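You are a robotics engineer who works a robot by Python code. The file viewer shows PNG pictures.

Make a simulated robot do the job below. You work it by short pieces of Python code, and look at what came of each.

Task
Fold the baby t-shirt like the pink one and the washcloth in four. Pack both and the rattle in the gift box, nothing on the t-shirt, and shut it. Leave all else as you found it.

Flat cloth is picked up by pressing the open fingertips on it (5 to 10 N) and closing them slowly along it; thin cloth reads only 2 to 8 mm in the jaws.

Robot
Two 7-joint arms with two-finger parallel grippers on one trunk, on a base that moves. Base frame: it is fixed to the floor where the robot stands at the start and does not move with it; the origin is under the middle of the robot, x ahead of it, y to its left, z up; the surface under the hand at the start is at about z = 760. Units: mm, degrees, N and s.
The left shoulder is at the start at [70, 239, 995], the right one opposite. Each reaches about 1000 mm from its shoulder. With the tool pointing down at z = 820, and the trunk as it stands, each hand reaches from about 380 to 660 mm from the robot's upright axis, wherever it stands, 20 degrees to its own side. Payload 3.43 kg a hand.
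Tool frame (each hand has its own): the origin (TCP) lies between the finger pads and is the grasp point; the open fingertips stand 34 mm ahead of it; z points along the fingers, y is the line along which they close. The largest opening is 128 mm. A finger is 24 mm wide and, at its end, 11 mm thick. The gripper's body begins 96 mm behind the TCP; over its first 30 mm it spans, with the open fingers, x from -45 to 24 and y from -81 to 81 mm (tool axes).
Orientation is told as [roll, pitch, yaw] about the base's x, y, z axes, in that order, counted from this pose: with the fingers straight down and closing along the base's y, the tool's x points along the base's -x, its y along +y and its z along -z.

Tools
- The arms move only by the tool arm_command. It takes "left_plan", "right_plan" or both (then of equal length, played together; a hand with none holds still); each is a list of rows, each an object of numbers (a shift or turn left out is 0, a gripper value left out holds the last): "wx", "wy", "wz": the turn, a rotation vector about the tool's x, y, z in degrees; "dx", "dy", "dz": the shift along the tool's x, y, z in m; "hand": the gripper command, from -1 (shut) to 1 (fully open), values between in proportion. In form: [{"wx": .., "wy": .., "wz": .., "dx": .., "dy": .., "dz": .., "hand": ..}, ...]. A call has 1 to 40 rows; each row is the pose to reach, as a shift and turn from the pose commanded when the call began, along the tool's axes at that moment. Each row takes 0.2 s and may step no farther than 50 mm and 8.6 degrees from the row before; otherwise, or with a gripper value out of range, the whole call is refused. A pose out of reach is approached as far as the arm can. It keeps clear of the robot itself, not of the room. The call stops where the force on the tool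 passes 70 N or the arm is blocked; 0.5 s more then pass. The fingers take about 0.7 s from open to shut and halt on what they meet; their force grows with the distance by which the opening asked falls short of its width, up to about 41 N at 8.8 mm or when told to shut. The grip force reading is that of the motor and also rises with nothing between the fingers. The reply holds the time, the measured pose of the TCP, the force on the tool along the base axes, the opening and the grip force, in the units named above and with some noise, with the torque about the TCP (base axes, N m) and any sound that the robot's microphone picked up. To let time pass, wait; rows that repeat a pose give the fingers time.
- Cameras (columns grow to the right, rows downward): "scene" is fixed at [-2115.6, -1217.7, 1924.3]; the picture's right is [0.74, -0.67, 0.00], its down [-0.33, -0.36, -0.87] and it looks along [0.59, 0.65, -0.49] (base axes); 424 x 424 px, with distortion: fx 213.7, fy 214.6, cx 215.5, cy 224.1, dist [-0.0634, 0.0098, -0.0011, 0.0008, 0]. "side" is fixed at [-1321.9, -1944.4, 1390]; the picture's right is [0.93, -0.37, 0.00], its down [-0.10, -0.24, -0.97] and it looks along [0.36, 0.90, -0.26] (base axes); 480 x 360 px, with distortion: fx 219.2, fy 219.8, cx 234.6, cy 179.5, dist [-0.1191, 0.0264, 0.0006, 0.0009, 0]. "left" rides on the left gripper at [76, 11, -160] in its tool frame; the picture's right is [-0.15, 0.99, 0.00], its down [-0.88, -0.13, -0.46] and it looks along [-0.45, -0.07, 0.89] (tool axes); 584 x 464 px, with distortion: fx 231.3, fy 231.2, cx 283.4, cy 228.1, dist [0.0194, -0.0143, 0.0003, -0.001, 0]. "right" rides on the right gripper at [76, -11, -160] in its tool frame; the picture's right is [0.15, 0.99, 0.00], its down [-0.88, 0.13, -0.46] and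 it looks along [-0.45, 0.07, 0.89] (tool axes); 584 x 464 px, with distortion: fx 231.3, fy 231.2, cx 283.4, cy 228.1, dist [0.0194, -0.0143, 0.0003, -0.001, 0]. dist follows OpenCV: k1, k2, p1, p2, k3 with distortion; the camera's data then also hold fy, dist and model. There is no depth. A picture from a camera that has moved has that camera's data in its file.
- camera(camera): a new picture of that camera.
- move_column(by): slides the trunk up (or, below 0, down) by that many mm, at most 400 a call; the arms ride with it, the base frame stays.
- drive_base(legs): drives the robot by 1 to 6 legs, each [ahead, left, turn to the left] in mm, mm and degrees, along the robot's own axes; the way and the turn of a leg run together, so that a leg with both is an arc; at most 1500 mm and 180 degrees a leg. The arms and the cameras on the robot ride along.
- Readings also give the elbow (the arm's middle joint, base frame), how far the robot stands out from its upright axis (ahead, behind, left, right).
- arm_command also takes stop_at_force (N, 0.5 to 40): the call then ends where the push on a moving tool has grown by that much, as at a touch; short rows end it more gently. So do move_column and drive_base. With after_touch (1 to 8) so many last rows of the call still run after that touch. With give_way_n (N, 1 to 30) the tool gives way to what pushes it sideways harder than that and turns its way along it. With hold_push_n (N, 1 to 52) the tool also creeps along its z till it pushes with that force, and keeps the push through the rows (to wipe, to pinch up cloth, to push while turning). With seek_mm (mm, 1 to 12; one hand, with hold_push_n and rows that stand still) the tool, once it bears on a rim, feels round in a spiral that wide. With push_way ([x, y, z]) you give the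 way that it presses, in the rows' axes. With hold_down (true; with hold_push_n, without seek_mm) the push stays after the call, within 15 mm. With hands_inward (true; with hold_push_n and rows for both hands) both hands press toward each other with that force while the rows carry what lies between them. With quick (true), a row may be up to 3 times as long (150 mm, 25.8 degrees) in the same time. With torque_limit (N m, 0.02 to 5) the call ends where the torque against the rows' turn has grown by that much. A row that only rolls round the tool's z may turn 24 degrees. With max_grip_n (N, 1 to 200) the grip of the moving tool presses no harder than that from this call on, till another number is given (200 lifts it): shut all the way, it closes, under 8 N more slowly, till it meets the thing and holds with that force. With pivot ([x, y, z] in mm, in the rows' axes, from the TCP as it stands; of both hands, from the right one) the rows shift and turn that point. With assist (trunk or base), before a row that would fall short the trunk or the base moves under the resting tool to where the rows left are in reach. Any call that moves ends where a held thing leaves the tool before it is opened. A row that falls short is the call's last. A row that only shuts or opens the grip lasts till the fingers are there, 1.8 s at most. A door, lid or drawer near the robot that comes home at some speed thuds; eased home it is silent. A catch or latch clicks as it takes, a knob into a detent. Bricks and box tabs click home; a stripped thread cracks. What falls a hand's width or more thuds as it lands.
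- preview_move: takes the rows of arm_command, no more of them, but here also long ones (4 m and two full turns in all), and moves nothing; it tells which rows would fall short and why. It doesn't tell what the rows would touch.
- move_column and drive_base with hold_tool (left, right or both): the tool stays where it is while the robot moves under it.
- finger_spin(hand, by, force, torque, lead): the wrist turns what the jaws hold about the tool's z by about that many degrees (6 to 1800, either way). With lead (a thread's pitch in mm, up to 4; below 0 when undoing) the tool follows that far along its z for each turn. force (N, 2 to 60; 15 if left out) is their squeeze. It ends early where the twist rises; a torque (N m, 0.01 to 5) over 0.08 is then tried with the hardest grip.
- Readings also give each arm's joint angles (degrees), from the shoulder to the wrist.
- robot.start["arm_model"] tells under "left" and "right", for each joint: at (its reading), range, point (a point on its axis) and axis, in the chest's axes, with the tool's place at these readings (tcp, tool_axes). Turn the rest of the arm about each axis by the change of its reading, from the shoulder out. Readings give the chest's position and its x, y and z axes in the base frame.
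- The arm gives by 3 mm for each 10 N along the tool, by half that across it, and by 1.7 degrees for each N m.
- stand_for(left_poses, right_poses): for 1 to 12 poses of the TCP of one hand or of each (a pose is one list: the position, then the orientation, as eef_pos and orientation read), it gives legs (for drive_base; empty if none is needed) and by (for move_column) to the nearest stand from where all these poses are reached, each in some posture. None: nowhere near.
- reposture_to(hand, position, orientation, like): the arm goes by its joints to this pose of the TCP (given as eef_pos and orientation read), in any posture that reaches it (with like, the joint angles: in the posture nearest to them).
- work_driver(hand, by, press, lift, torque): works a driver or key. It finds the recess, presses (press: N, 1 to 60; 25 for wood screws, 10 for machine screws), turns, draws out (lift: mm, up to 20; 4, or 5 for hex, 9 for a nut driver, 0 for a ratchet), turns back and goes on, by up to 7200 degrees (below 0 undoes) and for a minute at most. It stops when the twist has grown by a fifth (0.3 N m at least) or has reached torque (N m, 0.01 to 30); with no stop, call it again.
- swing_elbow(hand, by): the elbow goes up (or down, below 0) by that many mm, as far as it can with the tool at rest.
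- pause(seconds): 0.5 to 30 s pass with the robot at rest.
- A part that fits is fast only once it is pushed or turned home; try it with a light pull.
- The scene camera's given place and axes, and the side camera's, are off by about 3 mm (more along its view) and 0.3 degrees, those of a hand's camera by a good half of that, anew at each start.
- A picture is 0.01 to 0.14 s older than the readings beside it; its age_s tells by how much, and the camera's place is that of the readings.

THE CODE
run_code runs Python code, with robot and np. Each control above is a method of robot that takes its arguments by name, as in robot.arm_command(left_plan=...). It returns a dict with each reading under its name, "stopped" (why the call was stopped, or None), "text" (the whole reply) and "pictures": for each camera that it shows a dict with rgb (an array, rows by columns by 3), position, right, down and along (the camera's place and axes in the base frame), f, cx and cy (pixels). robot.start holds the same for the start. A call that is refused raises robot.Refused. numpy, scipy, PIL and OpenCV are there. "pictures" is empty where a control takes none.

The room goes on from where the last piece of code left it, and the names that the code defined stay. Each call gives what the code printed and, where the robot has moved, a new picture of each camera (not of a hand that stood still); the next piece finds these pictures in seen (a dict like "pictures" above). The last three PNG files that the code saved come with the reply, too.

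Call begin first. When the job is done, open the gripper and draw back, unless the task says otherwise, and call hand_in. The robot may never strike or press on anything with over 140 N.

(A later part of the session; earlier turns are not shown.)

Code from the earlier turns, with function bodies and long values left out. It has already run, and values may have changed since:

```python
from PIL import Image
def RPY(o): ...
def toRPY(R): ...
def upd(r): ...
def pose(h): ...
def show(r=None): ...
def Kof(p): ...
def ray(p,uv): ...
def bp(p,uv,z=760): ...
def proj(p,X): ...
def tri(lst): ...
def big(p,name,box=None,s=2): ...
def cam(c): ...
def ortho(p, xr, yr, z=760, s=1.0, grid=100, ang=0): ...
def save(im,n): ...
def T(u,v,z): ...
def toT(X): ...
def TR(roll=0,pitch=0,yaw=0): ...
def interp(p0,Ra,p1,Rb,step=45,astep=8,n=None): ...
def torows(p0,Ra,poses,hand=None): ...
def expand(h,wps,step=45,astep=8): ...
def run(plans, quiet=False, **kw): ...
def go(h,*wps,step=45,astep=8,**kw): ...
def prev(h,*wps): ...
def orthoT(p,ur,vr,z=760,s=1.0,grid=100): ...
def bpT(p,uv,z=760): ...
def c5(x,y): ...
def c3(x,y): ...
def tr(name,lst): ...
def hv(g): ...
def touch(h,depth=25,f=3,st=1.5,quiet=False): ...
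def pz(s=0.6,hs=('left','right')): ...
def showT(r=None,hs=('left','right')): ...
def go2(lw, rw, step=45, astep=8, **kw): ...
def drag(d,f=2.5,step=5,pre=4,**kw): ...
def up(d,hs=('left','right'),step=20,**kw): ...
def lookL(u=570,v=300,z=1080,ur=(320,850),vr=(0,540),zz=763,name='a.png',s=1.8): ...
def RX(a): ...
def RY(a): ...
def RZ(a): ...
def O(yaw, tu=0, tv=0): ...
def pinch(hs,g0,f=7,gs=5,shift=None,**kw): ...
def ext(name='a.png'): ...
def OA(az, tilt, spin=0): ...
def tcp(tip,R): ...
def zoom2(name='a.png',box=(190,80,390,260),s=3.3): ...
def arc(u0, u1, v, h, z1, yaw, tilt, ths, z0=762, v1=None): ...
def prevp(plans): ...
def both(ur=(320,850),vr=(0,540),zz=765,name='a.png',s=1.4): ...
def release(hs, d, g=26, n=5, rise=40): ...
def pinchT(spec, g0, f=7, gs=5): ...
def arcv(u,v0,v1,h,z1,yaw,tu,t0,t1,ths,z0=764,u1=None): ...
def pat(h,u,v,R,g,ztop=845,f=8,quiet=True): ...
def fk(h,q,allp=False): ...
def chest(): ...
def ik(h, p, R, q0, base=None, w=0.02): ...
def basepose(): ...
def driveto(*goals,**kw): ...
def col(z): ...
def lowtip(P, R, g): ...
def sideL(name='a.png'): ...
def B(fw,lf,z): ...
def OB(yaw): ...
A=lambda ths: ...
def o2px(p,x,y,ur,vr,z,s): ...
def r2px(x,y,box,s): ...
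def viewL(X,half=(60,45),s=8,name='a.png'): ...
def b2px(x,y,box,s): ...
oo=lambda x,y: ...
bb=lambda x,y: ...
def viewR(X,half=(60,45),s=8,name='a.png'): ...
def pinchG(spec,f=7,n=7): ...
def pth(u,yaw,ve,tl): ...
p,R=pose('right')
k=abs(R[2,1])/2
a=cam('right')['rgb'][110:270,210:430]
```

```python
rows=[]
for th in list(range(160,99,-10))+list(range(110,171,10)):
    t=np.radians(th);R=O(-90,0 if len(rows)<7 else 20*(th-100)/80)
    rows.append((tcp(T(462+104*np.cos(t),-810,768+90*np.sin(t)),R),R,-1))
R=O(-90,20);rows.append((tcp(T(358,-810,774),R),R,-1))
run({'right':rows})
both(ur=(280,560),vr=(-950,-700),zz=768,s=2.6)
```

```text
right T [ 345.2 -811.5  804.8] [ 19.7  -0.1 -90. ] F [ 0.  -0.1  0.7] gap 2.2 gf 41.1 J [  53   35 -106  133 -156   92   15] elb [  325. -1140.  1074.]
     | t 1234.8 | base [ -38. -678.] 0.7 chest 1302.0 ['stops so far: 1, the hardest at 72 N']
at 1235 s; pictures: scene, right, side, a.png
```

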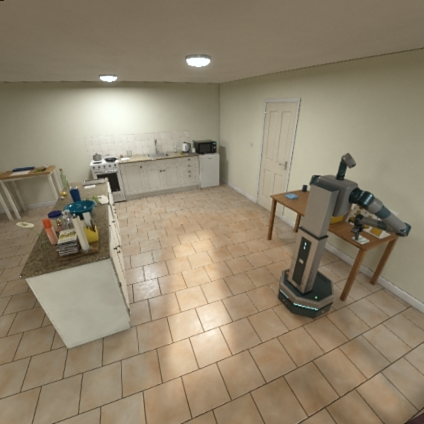

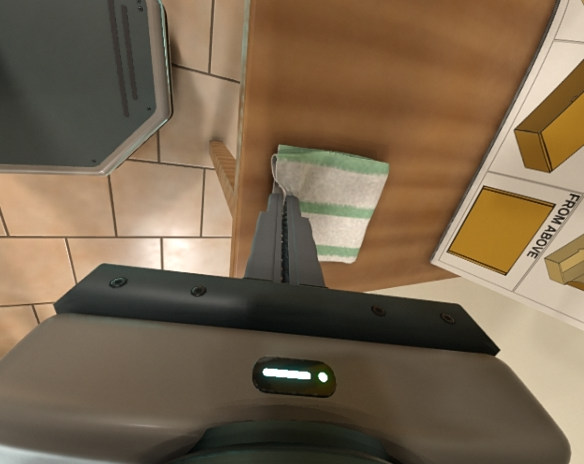

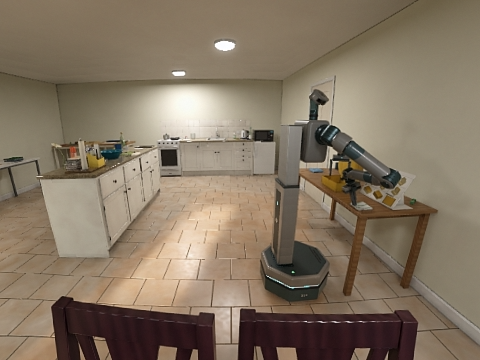

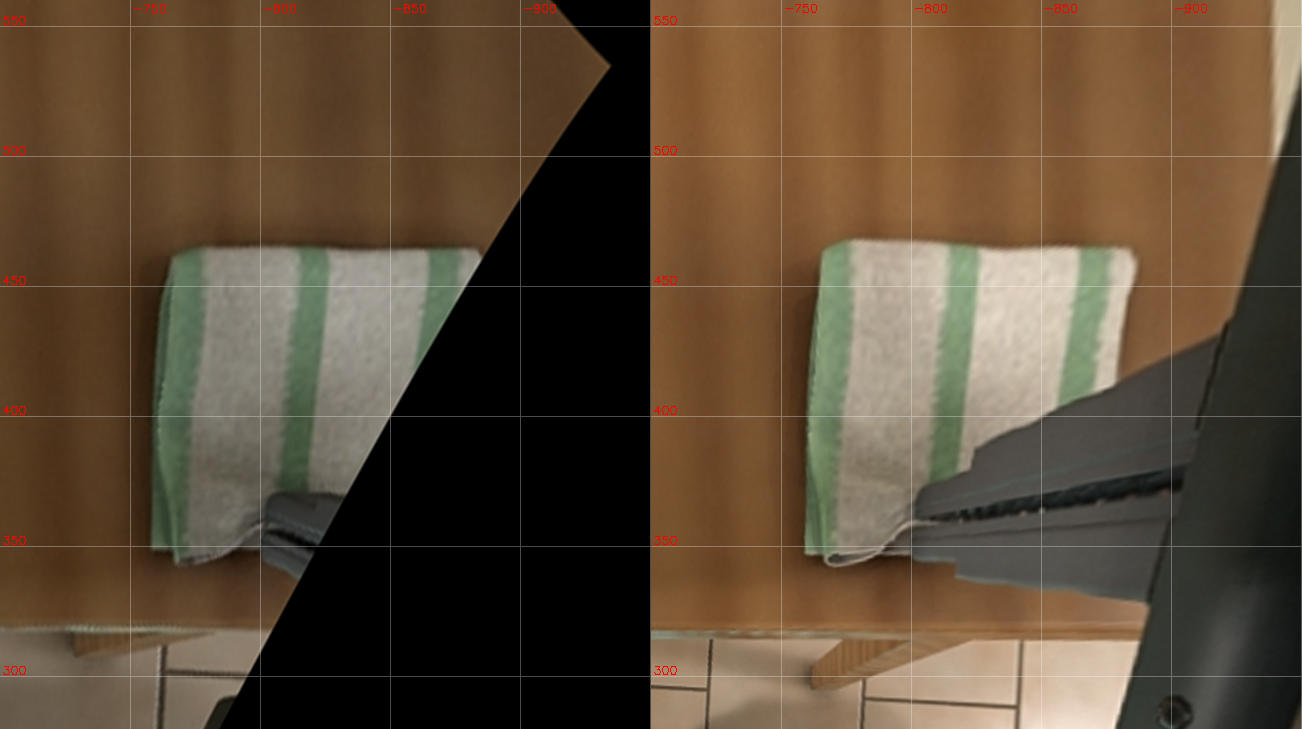

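```python
p,R=pose('right');k=abs(R[2,1])/2
run({'right':[(p+[0,0,x*k],R,hv(x)) for x in (8,15,22)]+[(p+T(-3.5*i,0,22*k+2.5*i),R,hv(22)) for i in range(1,6)]+[(p+T(-17,0,22*k+30),O(-90,14),hv(22)),(p+T(-10,0,22*k+60),O(-90,8),hv(22))]},quiet=True)
go('right',(T(400,-820,860),O(-90),hv(0)),quiet=True)
print([pat('right',452,v,O(-90),0,ztop=830) for v in (-778,-822,-866)])
go('right',(T(400,-900,930),O(-90),1),quiet=True)
both(ur=(280,560),vr=(-950,-700),zz=768,s=2.6)
```

```text
[np.float64(5.8), np.float64(4.5), np.float64(6.2)]
at 1253 s; pictures: scene, right, side, a.png
```

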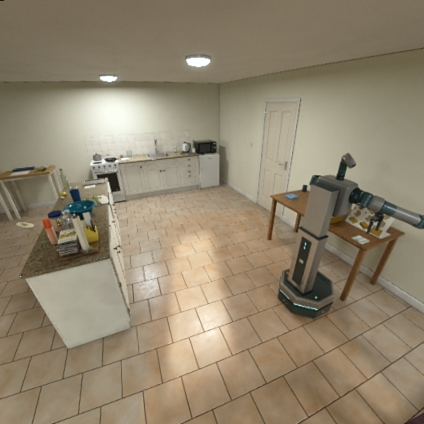

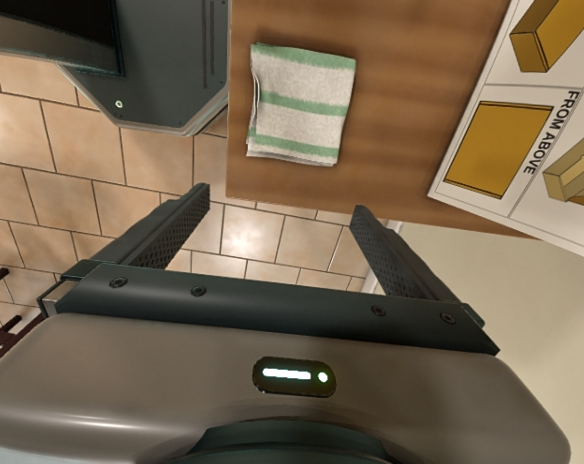

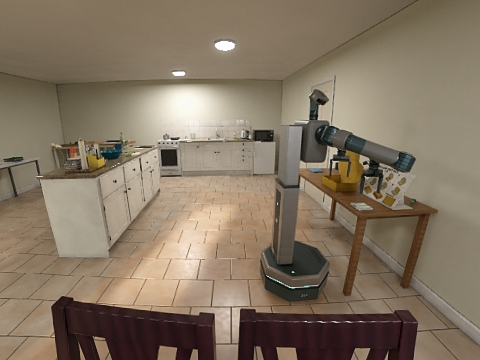

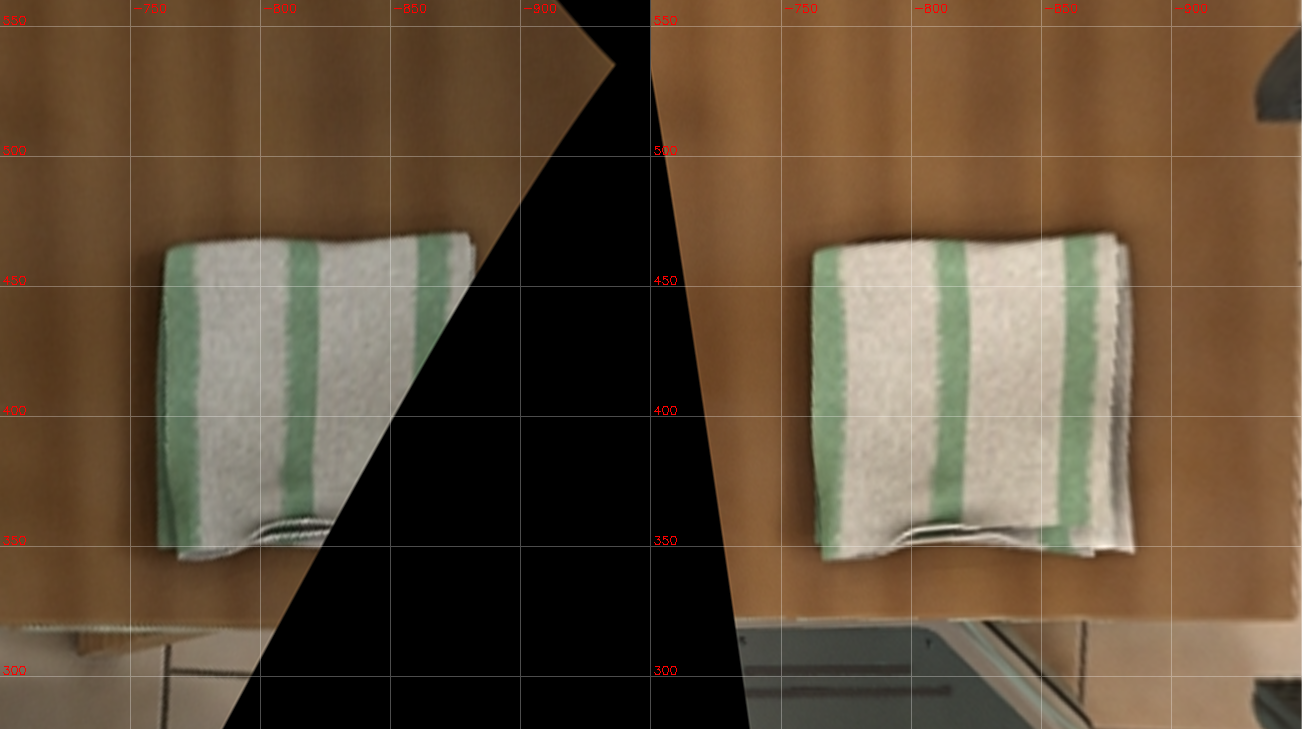

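```python
go('right',(T(380,-1040,960),O(-90),1),quiet=True)
go('left',(T(380,-680,940),O(0),hv(34)),(T(407,-769,860),O(0),hv(34)),(T(407,-769,812),O(0),hv(34)),step=30)
touch('left',24)
a=cam('left')['rgb'][120:260,190:390];Image.fromarray(a).resize((1000,700),Image.BICUBIC).save('b.png')
pinch(['left'],34,shift={'left':T(0,-15,0)})
up(22,hs=('left',),step=6)
a=cam('left')['rgb'][100:270,170:390];Image.fromarray(a).resize((990,765),Image.BICUBIC).save('a.png')
```

```text
left T [ 407.1 -769.2  810.7] [ 0.4  0.1 -0.1] F [ 0.5 -0.5 -0.3] gap 34.8 gf 0.1 J [  68    4 -105   97 -114   78  -81] elb [ 425. -443. 1137.]
     | t 1258.6 | base [ -38. -678.] 0.7 chest 1301.2 ['stops so far: 1, the hardest at 72 N']
left T [ 407.5 -769.2  796.9] [ 0.3 -0.1  0.1] F [-0.1  0.8  0.9] gap 34.4 gf 0.1 J [  67    3 -106   96 -115   77  -82] elb [ 422. -443. 1130.]
    stopped in row 12 (left hand): the force on the tool changed by as much as was asked; the commanded pose now l | t 1261.5 | base [ -38. -678.] 0.7 chest 1301.1 ['stops so far: 1, the hardest at 72 N']
left T [ 407.1 -784.2  796.4] [-0.1  0.1 -0. ] F [0.1 1.7 6.4] gap 2.6 gf 41.3 J [  67    2 -106   94 -115   76  -82] elb [ 418. -457. 1126.]
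     | t 1265.2 | base [ -38. -678.] 0.7 chest 1301.2 ['stops so far: 1, the hardest at 72 N']
left T [ 406.7 -782.8  817.4] [-0.1  0.2  0. ] F [ 0.1 -0.5  0.1] gap 2.6 gf 40.9 J [  69    2 -105   96 -114   78  -81] elb [ 424. -457. 1139.]
     | t 1266.6 | base [ -38. -678.] 0.7 chest 1301.6 ['stops so far: 1, the hardest at 72 N']
at 1267 s; pictures: scene, right, left, side, b.png, a.png
```

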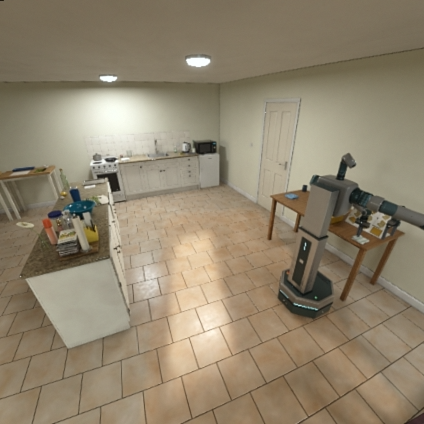

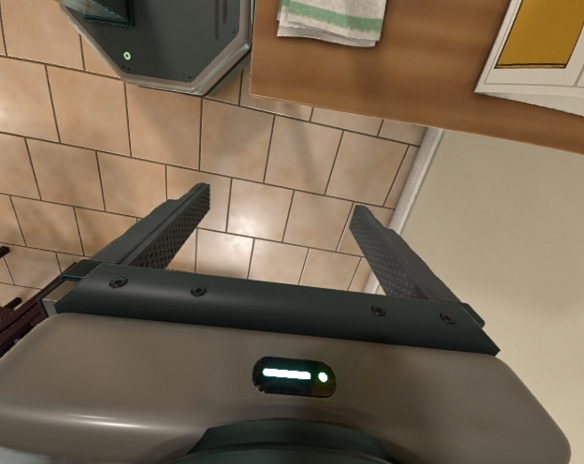

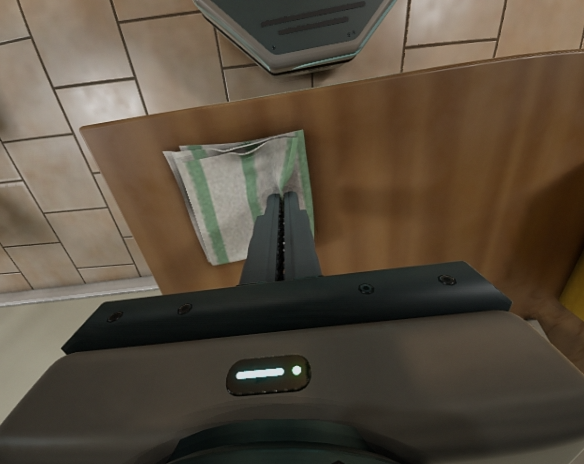

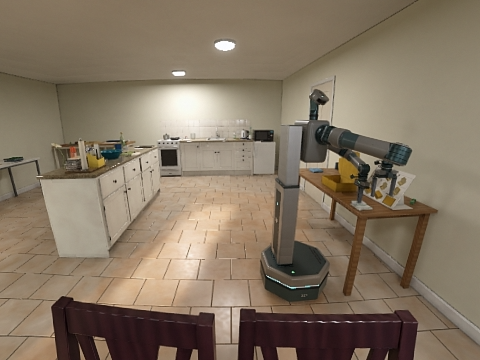

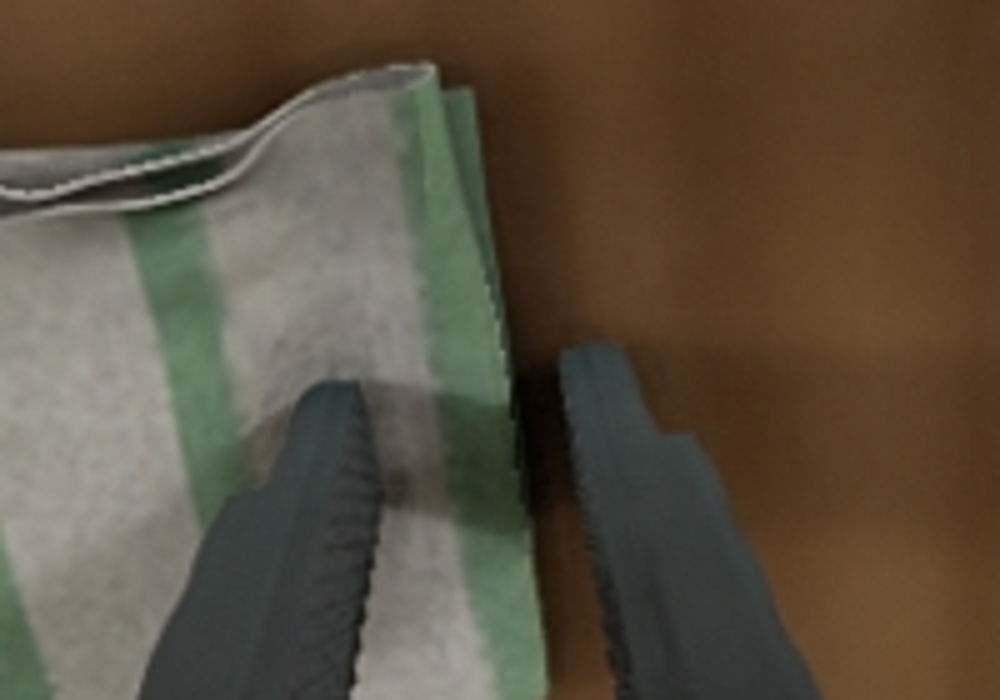

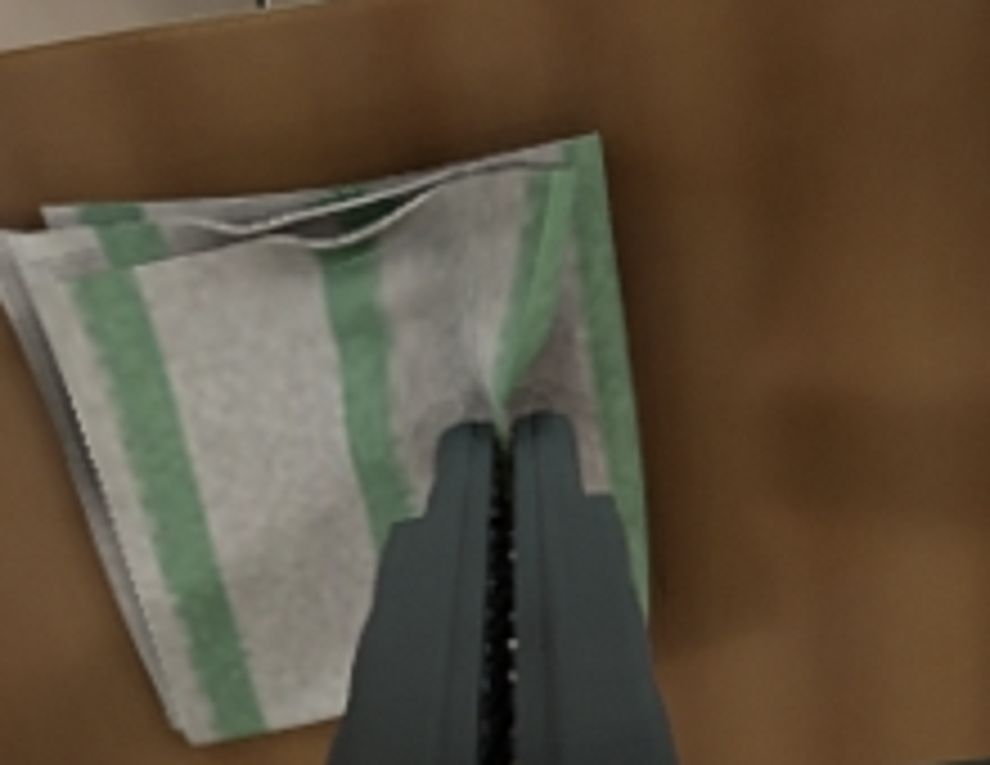

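```python
go('left',(T(407,-783,801),O(0),-1),step=6,quiet=True)
p,R=pose('left')
run({'left':[(p+T(0,x/2-1,0),R,hv(x)) for x in (9,18,27,36)]+[(p+T(0,17,8),R,hv(36)),(p+T(0,17,25),R,hv(36))]},quiet=True)
Rt=O(0,0,-9)
go('left',(tcp(T(407,-769,790),Rt),Rt,hv(38)),quiet=True)
save(orthoT(cam('left'),(320,480),(-900,-720),z=765,s=4,grid=20),'a.png')
```

```text
at 1271 s; pictures: scene, left, side, a.png
```

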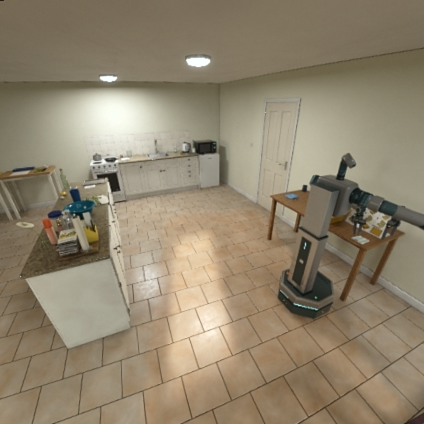

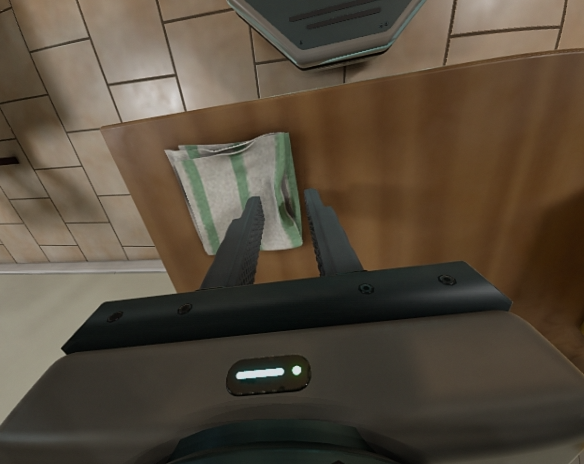

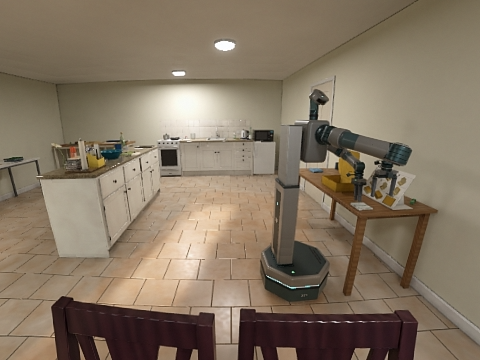

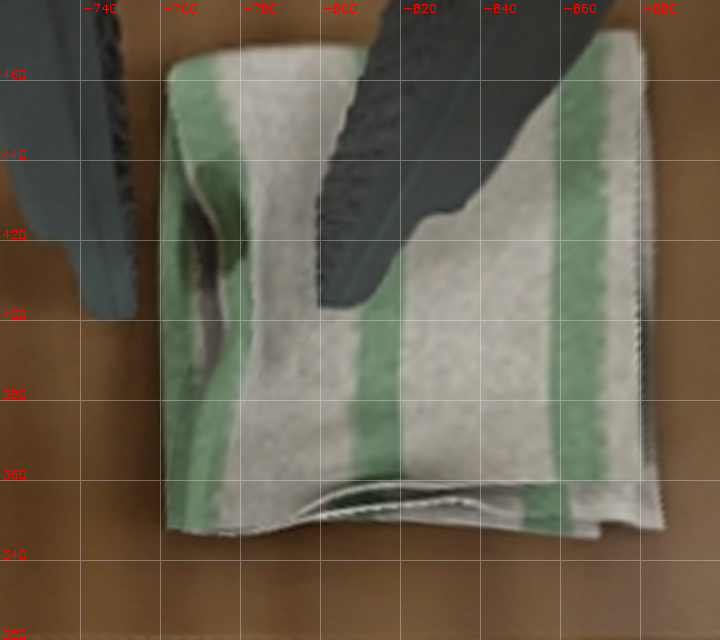

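```python
Rt=O(0,0,-5)
go('left',(tcp(T(407,-772,776),Rt),Rt,hv(38)),quiet=True,step=7)
touch('left',20)
pinchG({'left':(T(0,-17,-.5),O(0,0,-10),38)},n=8)
up(22,hs=('left',),step=6)
a=cam('left')['rgb'][100:270,170:390];Image.fromarray(a).resize((990,765),Image.BICUBIC).save('a.png')
```

```text
left T [ 406.8 -770.7  796.5] [-4.8  0.2 -0.1] F [ 0.5 -0.  -0.6] gap 38.0 gf 0.1 J [  66    6 -105   98 -117   72  -82] elb [ 416. -423. 1124.]
    stopped in row 11 (left hand): the force on the tool changed by as much as was asked; the commanded pose now l | t 1274.4 | base [ -38. -678.] 0.7 chest 1301.6 ['stops so far: 1, the hardest at 72 N']
left T [ 408.1 -782.8  796.9] [-9.9 -0.4  0.5] F [0.7 1.3 6.7] gap 4.5 gf 9.0 J [  65    8 -104   99 -120   68  -82] elb [ 414. -412. 1116.]
     | t 1278.4 | base [ -38. -678.] 0.7 chest 1301.0 ['stops so far: 1, the hardest at 72 N']
left T [ 407.3 -784.   815.9] [-9.8 -0.3  0.5] F [-0.5 -0.1 -0.1] gap 4.2 gf 8.4 J [  67    8 -103  101 -118   70  -81] elb [ 419. -412. 1128.]
     | t 1279.7 | base [ -38. -678.] 0.7 chest 1300.9 ['stops so far: 1, the hardest at 72 N']
at 1280 s; pictures: scene, left, side, a.png
```

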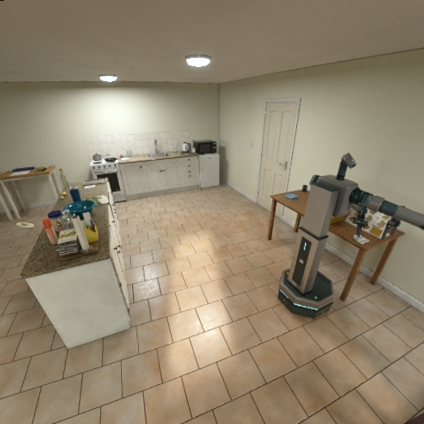

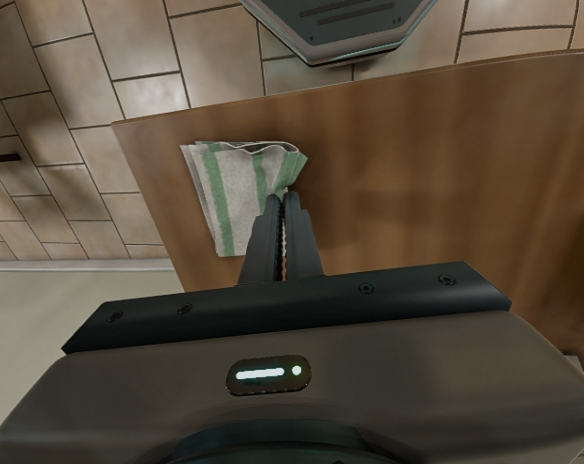

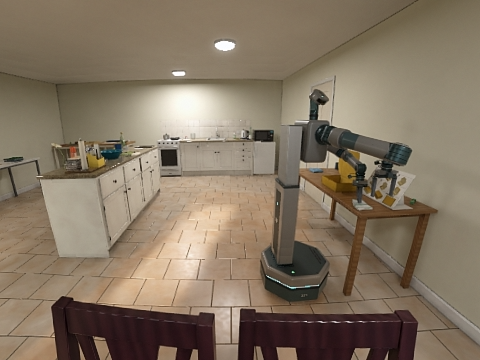

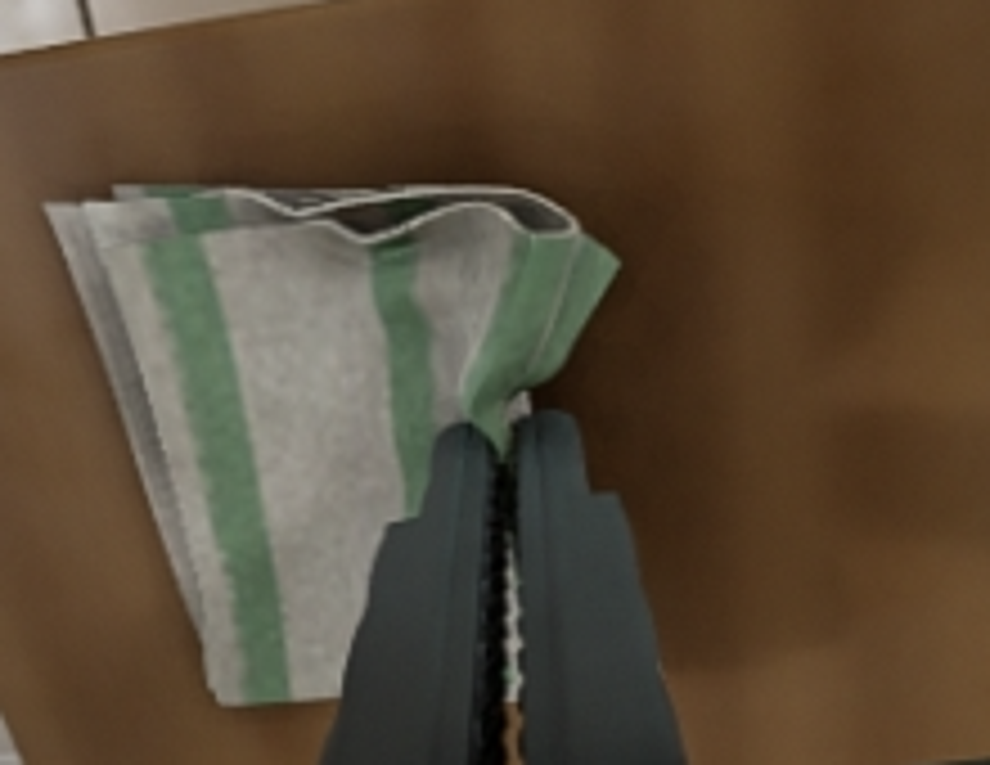

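```python
go('left',(T(407,-800,850),O(0,0,-6),-1),(T(407,-815,890),O(0),-1),(T(407,-800,930),O(0),-1),step=10)
go('left',(T(407,-760,990),O(0),-1),step=15)
go('right',(T(380,-1020,900),O(-90,0,30),1),quiet=True)
viewR(T(407,-760,900),half=(80,80),s=5)
```

```text
left T [ 408.9 -799.2  930.4] [-0.2  0.3 -0.1] F [ 0.  -0.7 -0.4] gap 4.2 gf 8.3 J [  78    1  -98  102 -104   85  -78] elb [ 449. -463. 1207.]
     | t 1283.2 | base [ -38. -678.] 0.7 chest 1301.8 ['stops so far: 1, the hardest at 72 N']
left T [ 405.5 -761.4  989.9] [0.2 0.  0. ] F [-0.2 -0.3  0.9] gap 4.2 gf 7.9 J [ 83   6 -94 110 -99  88 -76] elb [ 454. -425. 1243.]
     | t 1284.8 | base [ -38. -678.] 0.7 chest 1301.8 ['stops so far: 1, the hardest at 72 N']
at 1286 s; pictures: scene, right, left, side, a.png
```

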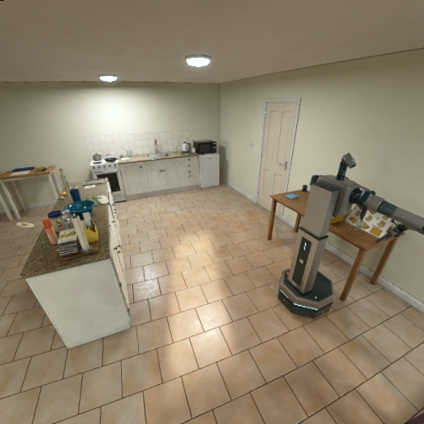

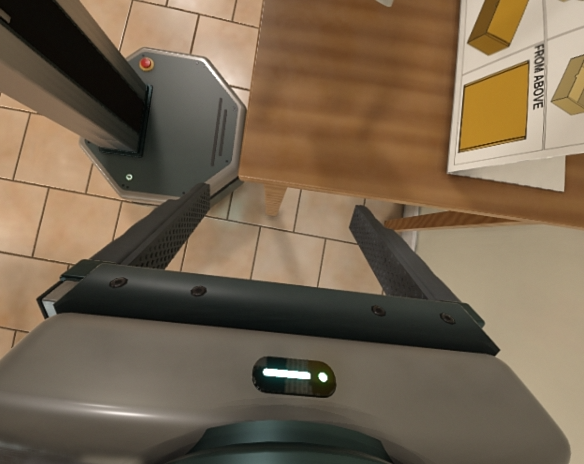

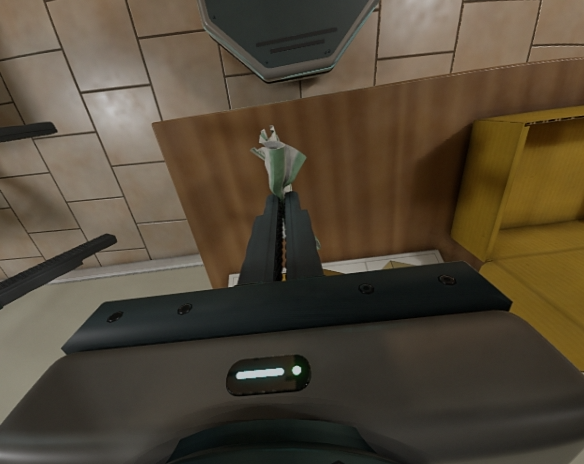

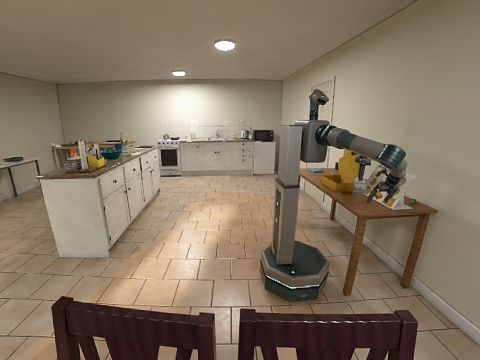

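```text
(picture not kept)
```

```python
go('right',(T(380,-960,850),O(-90,0,75),1))
p=cam('right');c=proj(p,T(407,-760,905))[0].round().astype(int);print(c)
im=p['rgb'][max(0,c[1]-70):c[1]+70,c[0]-80:c[0]+80]
Image.fromarray(im).resize((im.shape[1]*6,im.shape[0]*6),Image.LANCZOS).save('a.png')
a=cam('left')['rgb'][100:270,190:380];Image.fromarray(a).resize((950,850),Image.BICUBIC).save('b.png')
```

```text
right T [ 381.5 -960.9  850.4] [  0.1  75.2 -90. ] F [0.1 0.3 0.3] gap 127.9 gf 0.1 J [  31   66  -76   92  -19   55 -127] elb [  149. -1298.  1137.]
     | t 1288.2 | base [ -38. -678.] 0.7 chest 1302.2 ['stops so far: 1, the hardest at 72 N']
[315  90]
at 1288 s; pictures: scene, right, side, a.png, b.png
```

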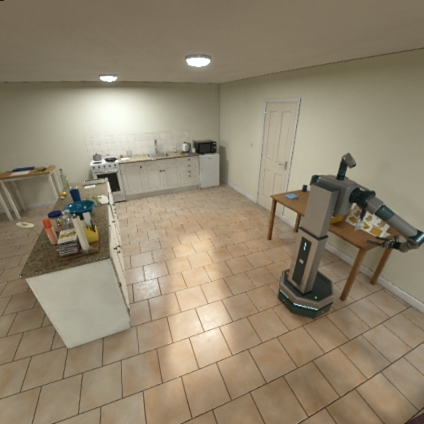

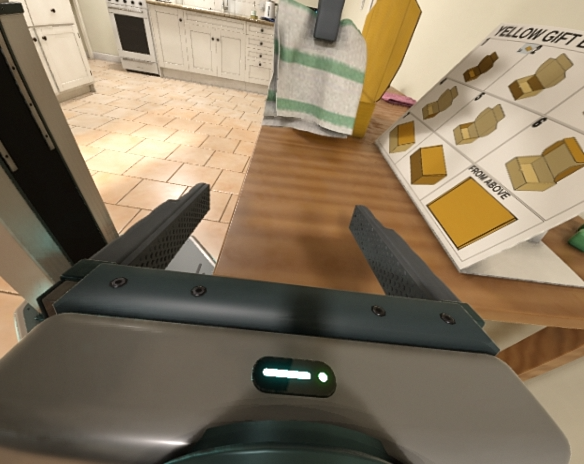

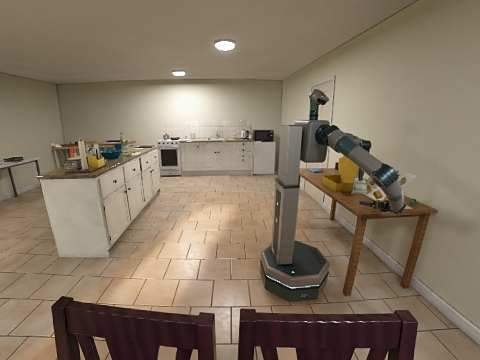

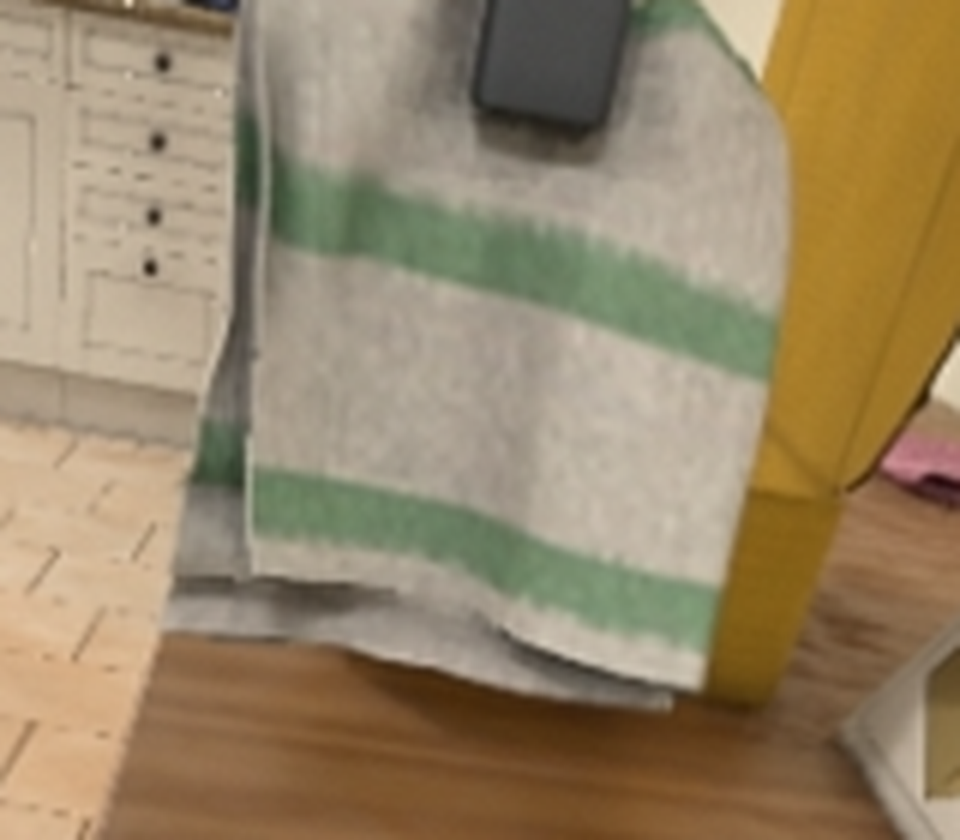

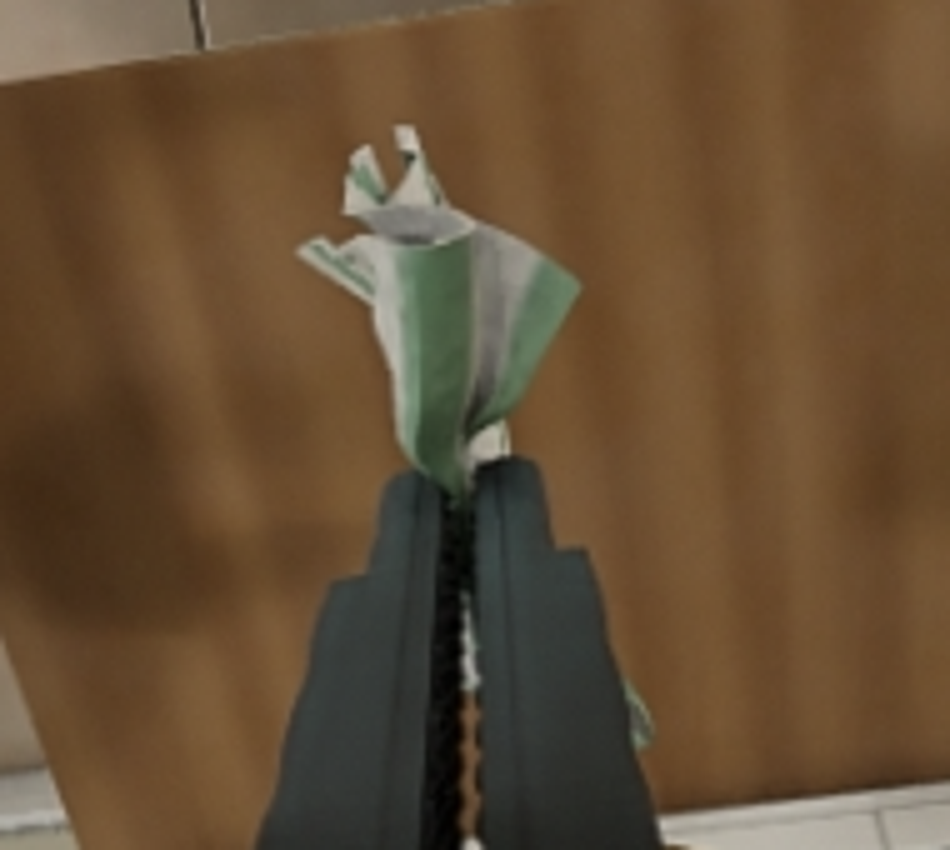

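```python
go('right',(T(380,-1000,920),O(-90,0,45),1),(T(380,-1020,1000),O(-90),1),quiet=True)
go('left',(T(407,-700,1005),O(0),-1),step=15,quiet=True)
driveto((20,-470,0))
go('left',(T(488,-400,1005),O(0),-1),step=15)
p=cam('left');save(np.hstack([orthoT(p,(330,650),(-520,-120),z=842,s=1.8,grid=50),orthoT(p,(330,650),(-520,-120),z=762,s=1.8,grid=50)]),'a.png')
```

```text
left T [ 467.5 -492.6 1004.7] [-0.2  0.  -0.1] F [ 0.1  1.7 -0.4] gap 4.2 gf 8.0 J [ 84  15 -94 118 -98  88 -77] elb [ 508. -154. 1260.]
right T [ 438.6 -811.3  999.7] [  0.   -0.1 -90.1] F [-1.1  0.5  0.1] gap 127.9 gf 0.0 J [  72   70  -82  135 -101   88  -24] elb [  265. -1103.  1257.]
     | t 1296.0 | base [  21. -476.] 0.3 chest 1307.0 ['stops so far: 1, the hardest at 72 N']
left T [ 486.1 -401.3 1005.4] [-0.1  0.  -0.2] F [-0.3  0.5  0.7] gap 4.2 gf 8.0 J [ 84  28 -94 123 -98  87 -86] elb [ 479.  -58. 1264.]
     | t 1298.1 | base [  21. -476.] 0.3 chest 1307.7 ['stops so far: 1, the hardest at 72 N']
at 1298 s; pictures: scene, right, left, side, a.png
```

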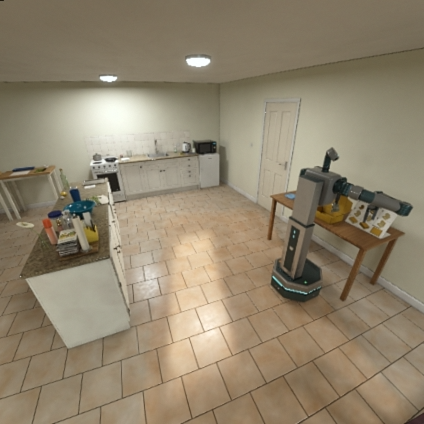

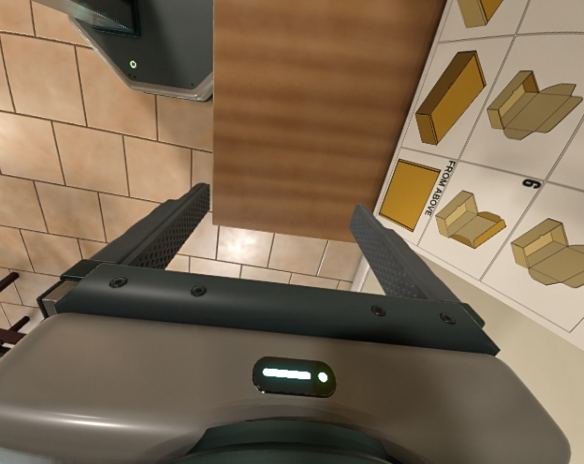

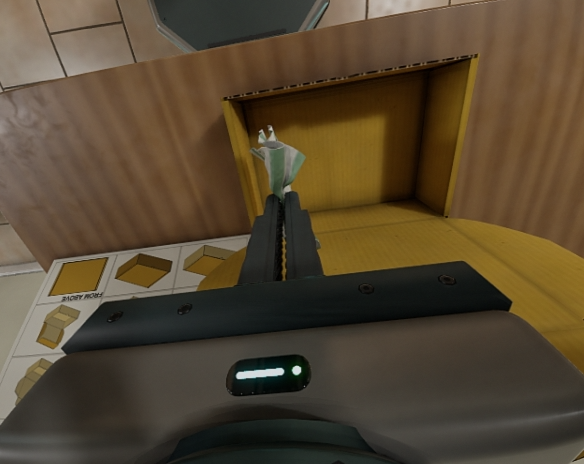

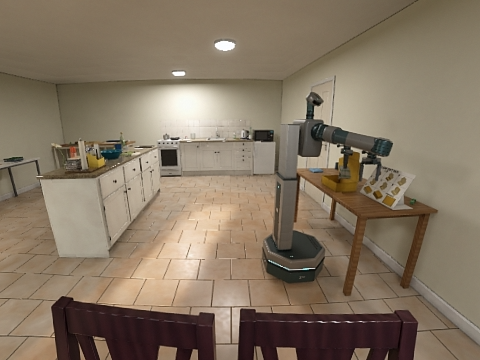

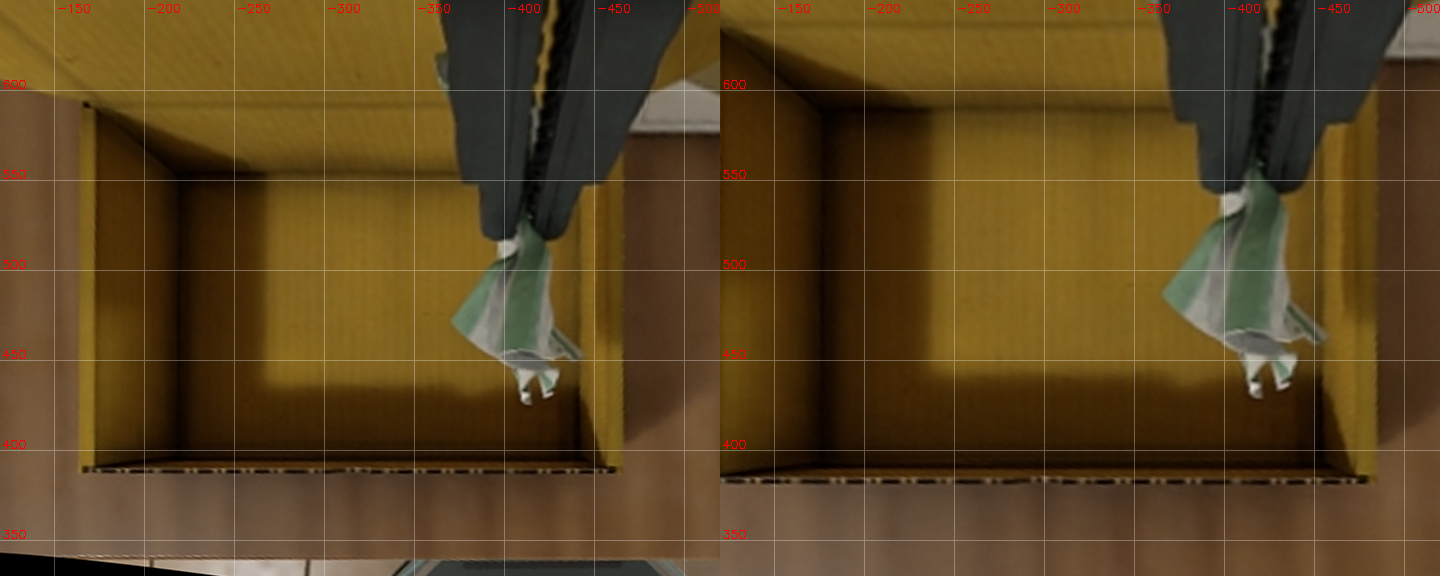

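```python
def tp(u,v,z,R,h=-1): return (tcp(T(u,v,z),R),R,h)
go('left',tp(494,-415,900,O(0)),tp(494,-415,868,O(0)),step=15,quiet=True)
go('left',tp(494,-392,853,O(0,0,-8)),tp(494,-360,835,O(0,0,-16)),tp(494,-322,813,O(0,0,-22)),tp(494,-285,799,O(0,0,-22)),step=8,astep=4)
a=cam('left')['rgb'][100:290,170:400];Image.fromarray(a).resize((920,760),Image.BICUBIC).save('a.png')
```

```text
left T [ 492.7 -272.   831.3] [-21.8   0.1   0.2] F [-0.1 -0.7 -0.1] gap 4.2 gf 7.9 J [  63   53  -98  114 -106   51 -120] elb [ 337.   91. 1178.]
     | t 1306.0 | base [  21. -476.] 0.3 chest 1309.4 ['stops so far: 1, the hardest at 72 N']
at 1306 s; pictures: scene, left, side, a.png
```

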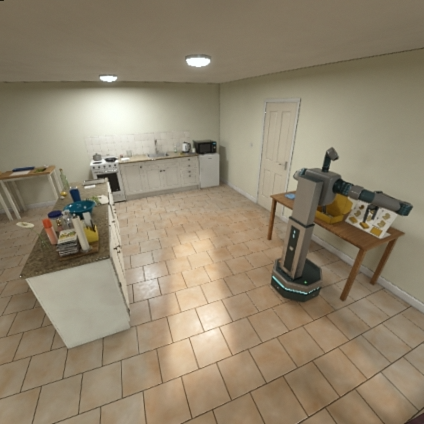

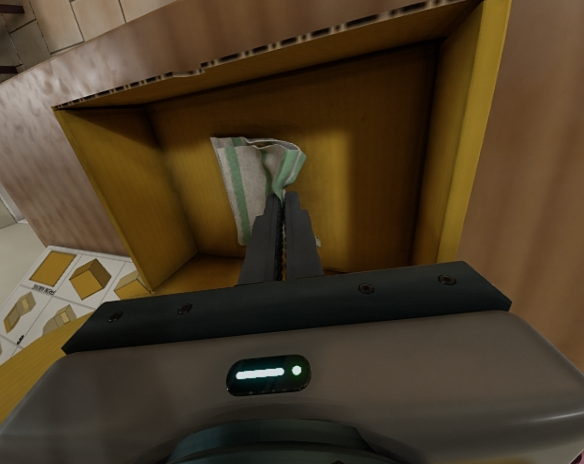

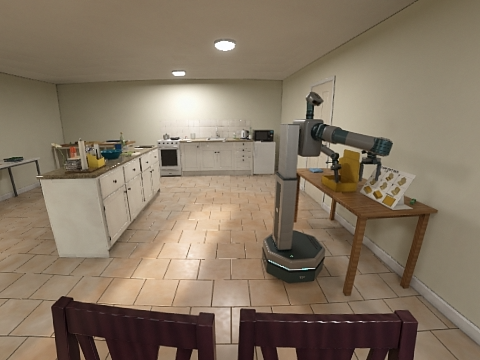

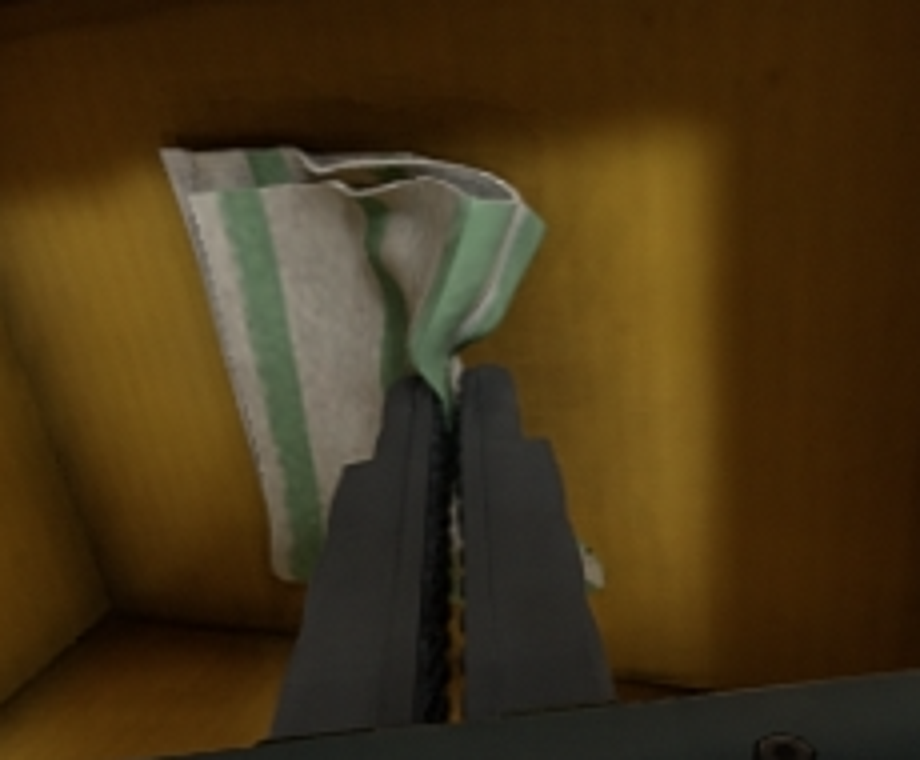

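```python
go('left',tp(494,-241,792,O(0,0,-14)),tp(494,-242,780,O(0,0,-13)),tp(494,-243,771,O(0,0,-12)),step=7,astep=4,stop_at_force=6)
p,R=pose('left');k=abs(R[2,1])/2
run({'left':[(p+[0,0,x*k],R,hv(x)) for x in (10,17,24)]+[(p+T(0,2.0*i,24*k+4*i),O(0,0,-12+1.5*i),hv(24)) for i in range(1,7)]+[(p+T(0,8,24*k+50),O(0),hv(24))]},quiet=True)
go('left',(T(494,-260,900),O(0),hv(24)),(T(505,-290,960),O(0),1),quiet=True)
p=cam('left');save(orthoT(p,(370,620),(-480,-150),z=767,s=3,grid=50),'a.png')
```

```text
left T [ 494.3 -236.5  805.7] [-12.2  -0.2   0.1] F [-0.2  0.4  0. ] gap 4.2 gf 8.0 J [  64   52 -101  112 -113   57 -116] elb [ 343.   83. 1179.]
     | t 1308.9 | base [  21. -476.] 0.3 chest 1307.4 ['stops so far: 1, the hardest at 72 N']
at 1313 s; pictures: scene, left, side, a.png
```

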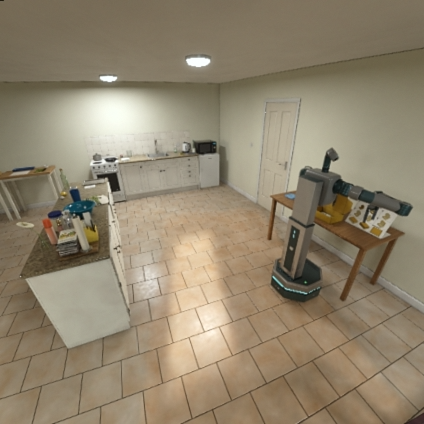

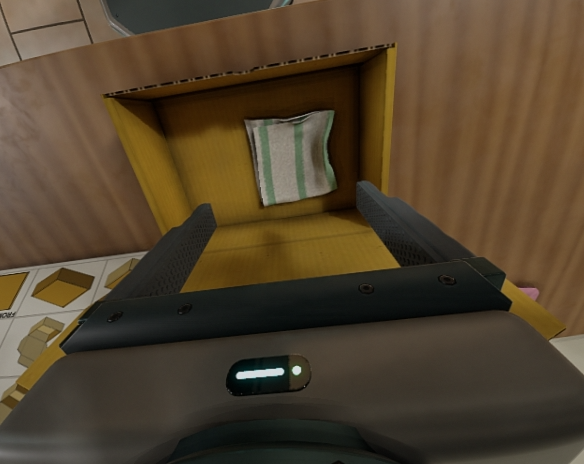

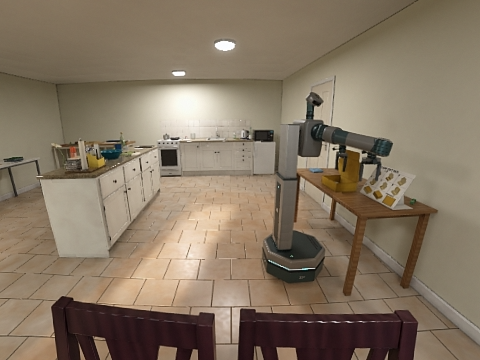

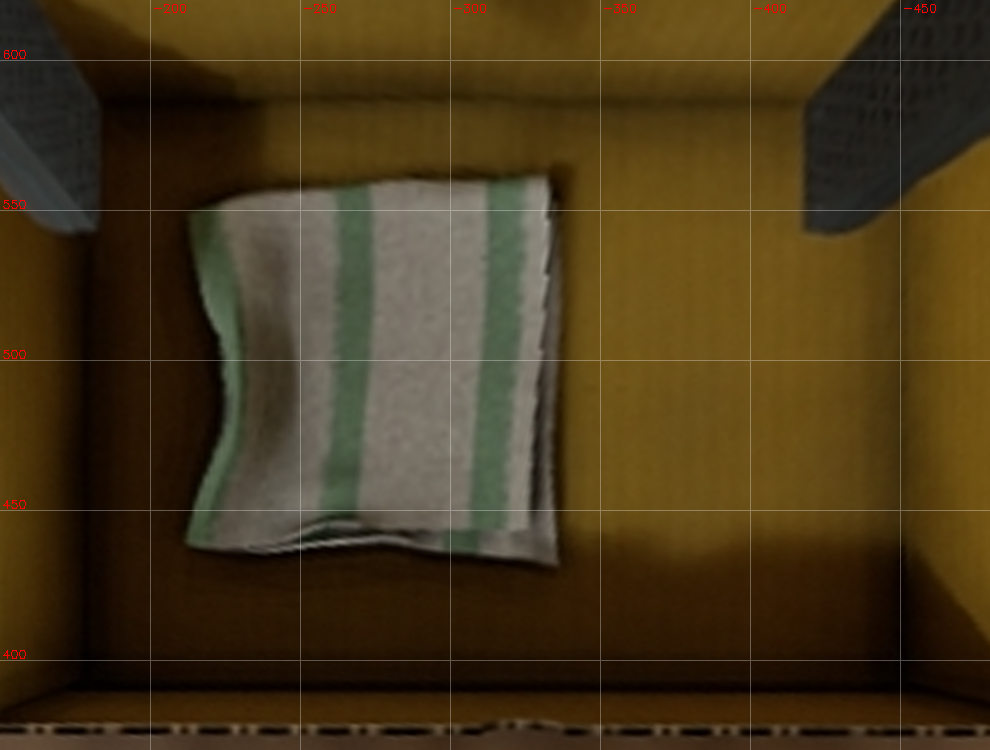

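```python
def iron(h,a,b,R,f=6,z0=784,z1=773):
    go(h,tp(a[0],a[1],815,R),quiet=True)
    go(h,tp(a[0],a[1],z0,R),tp(b[0],b[1],z1,R),step=8,quiet=True)
    touch(h,14,f=f,st=2,quiet=True); z=pose(h)[0][2]-793
    run({h:[(pose(h)[0],pose(h)[1])]*4},hold_push_n=8,quiet=True)
    go(h,tp(b[0],b[1],815,R),step=15,quiet=True); return round(float(z),1)
go('left',(T(497,-260,900),O(0),-1),quiet=True)
print(iron('left',(497,-254),(497,-226),O(0),z0=780))
print(iron('left',(472,-246),(472,-224),O(0),z0=780))
print(iron('left',(522,-246),(522,-224),O(0),z0=780))
print(iron('left',(468,-268),(446,-268),O(0),z0=778))
go('left',(T(494,-270,900),O(0),-1),(T(505,-290,960),O(0),1),quiet=True)
p=cam('left');save(orthoT(p,(370,620),(-480,-150),z=767,s=3,grid=50),'a.png')
```

```text
8.0
7.6
7.7
8.4
at 1344 s; pictures: scene, side, a.png
```

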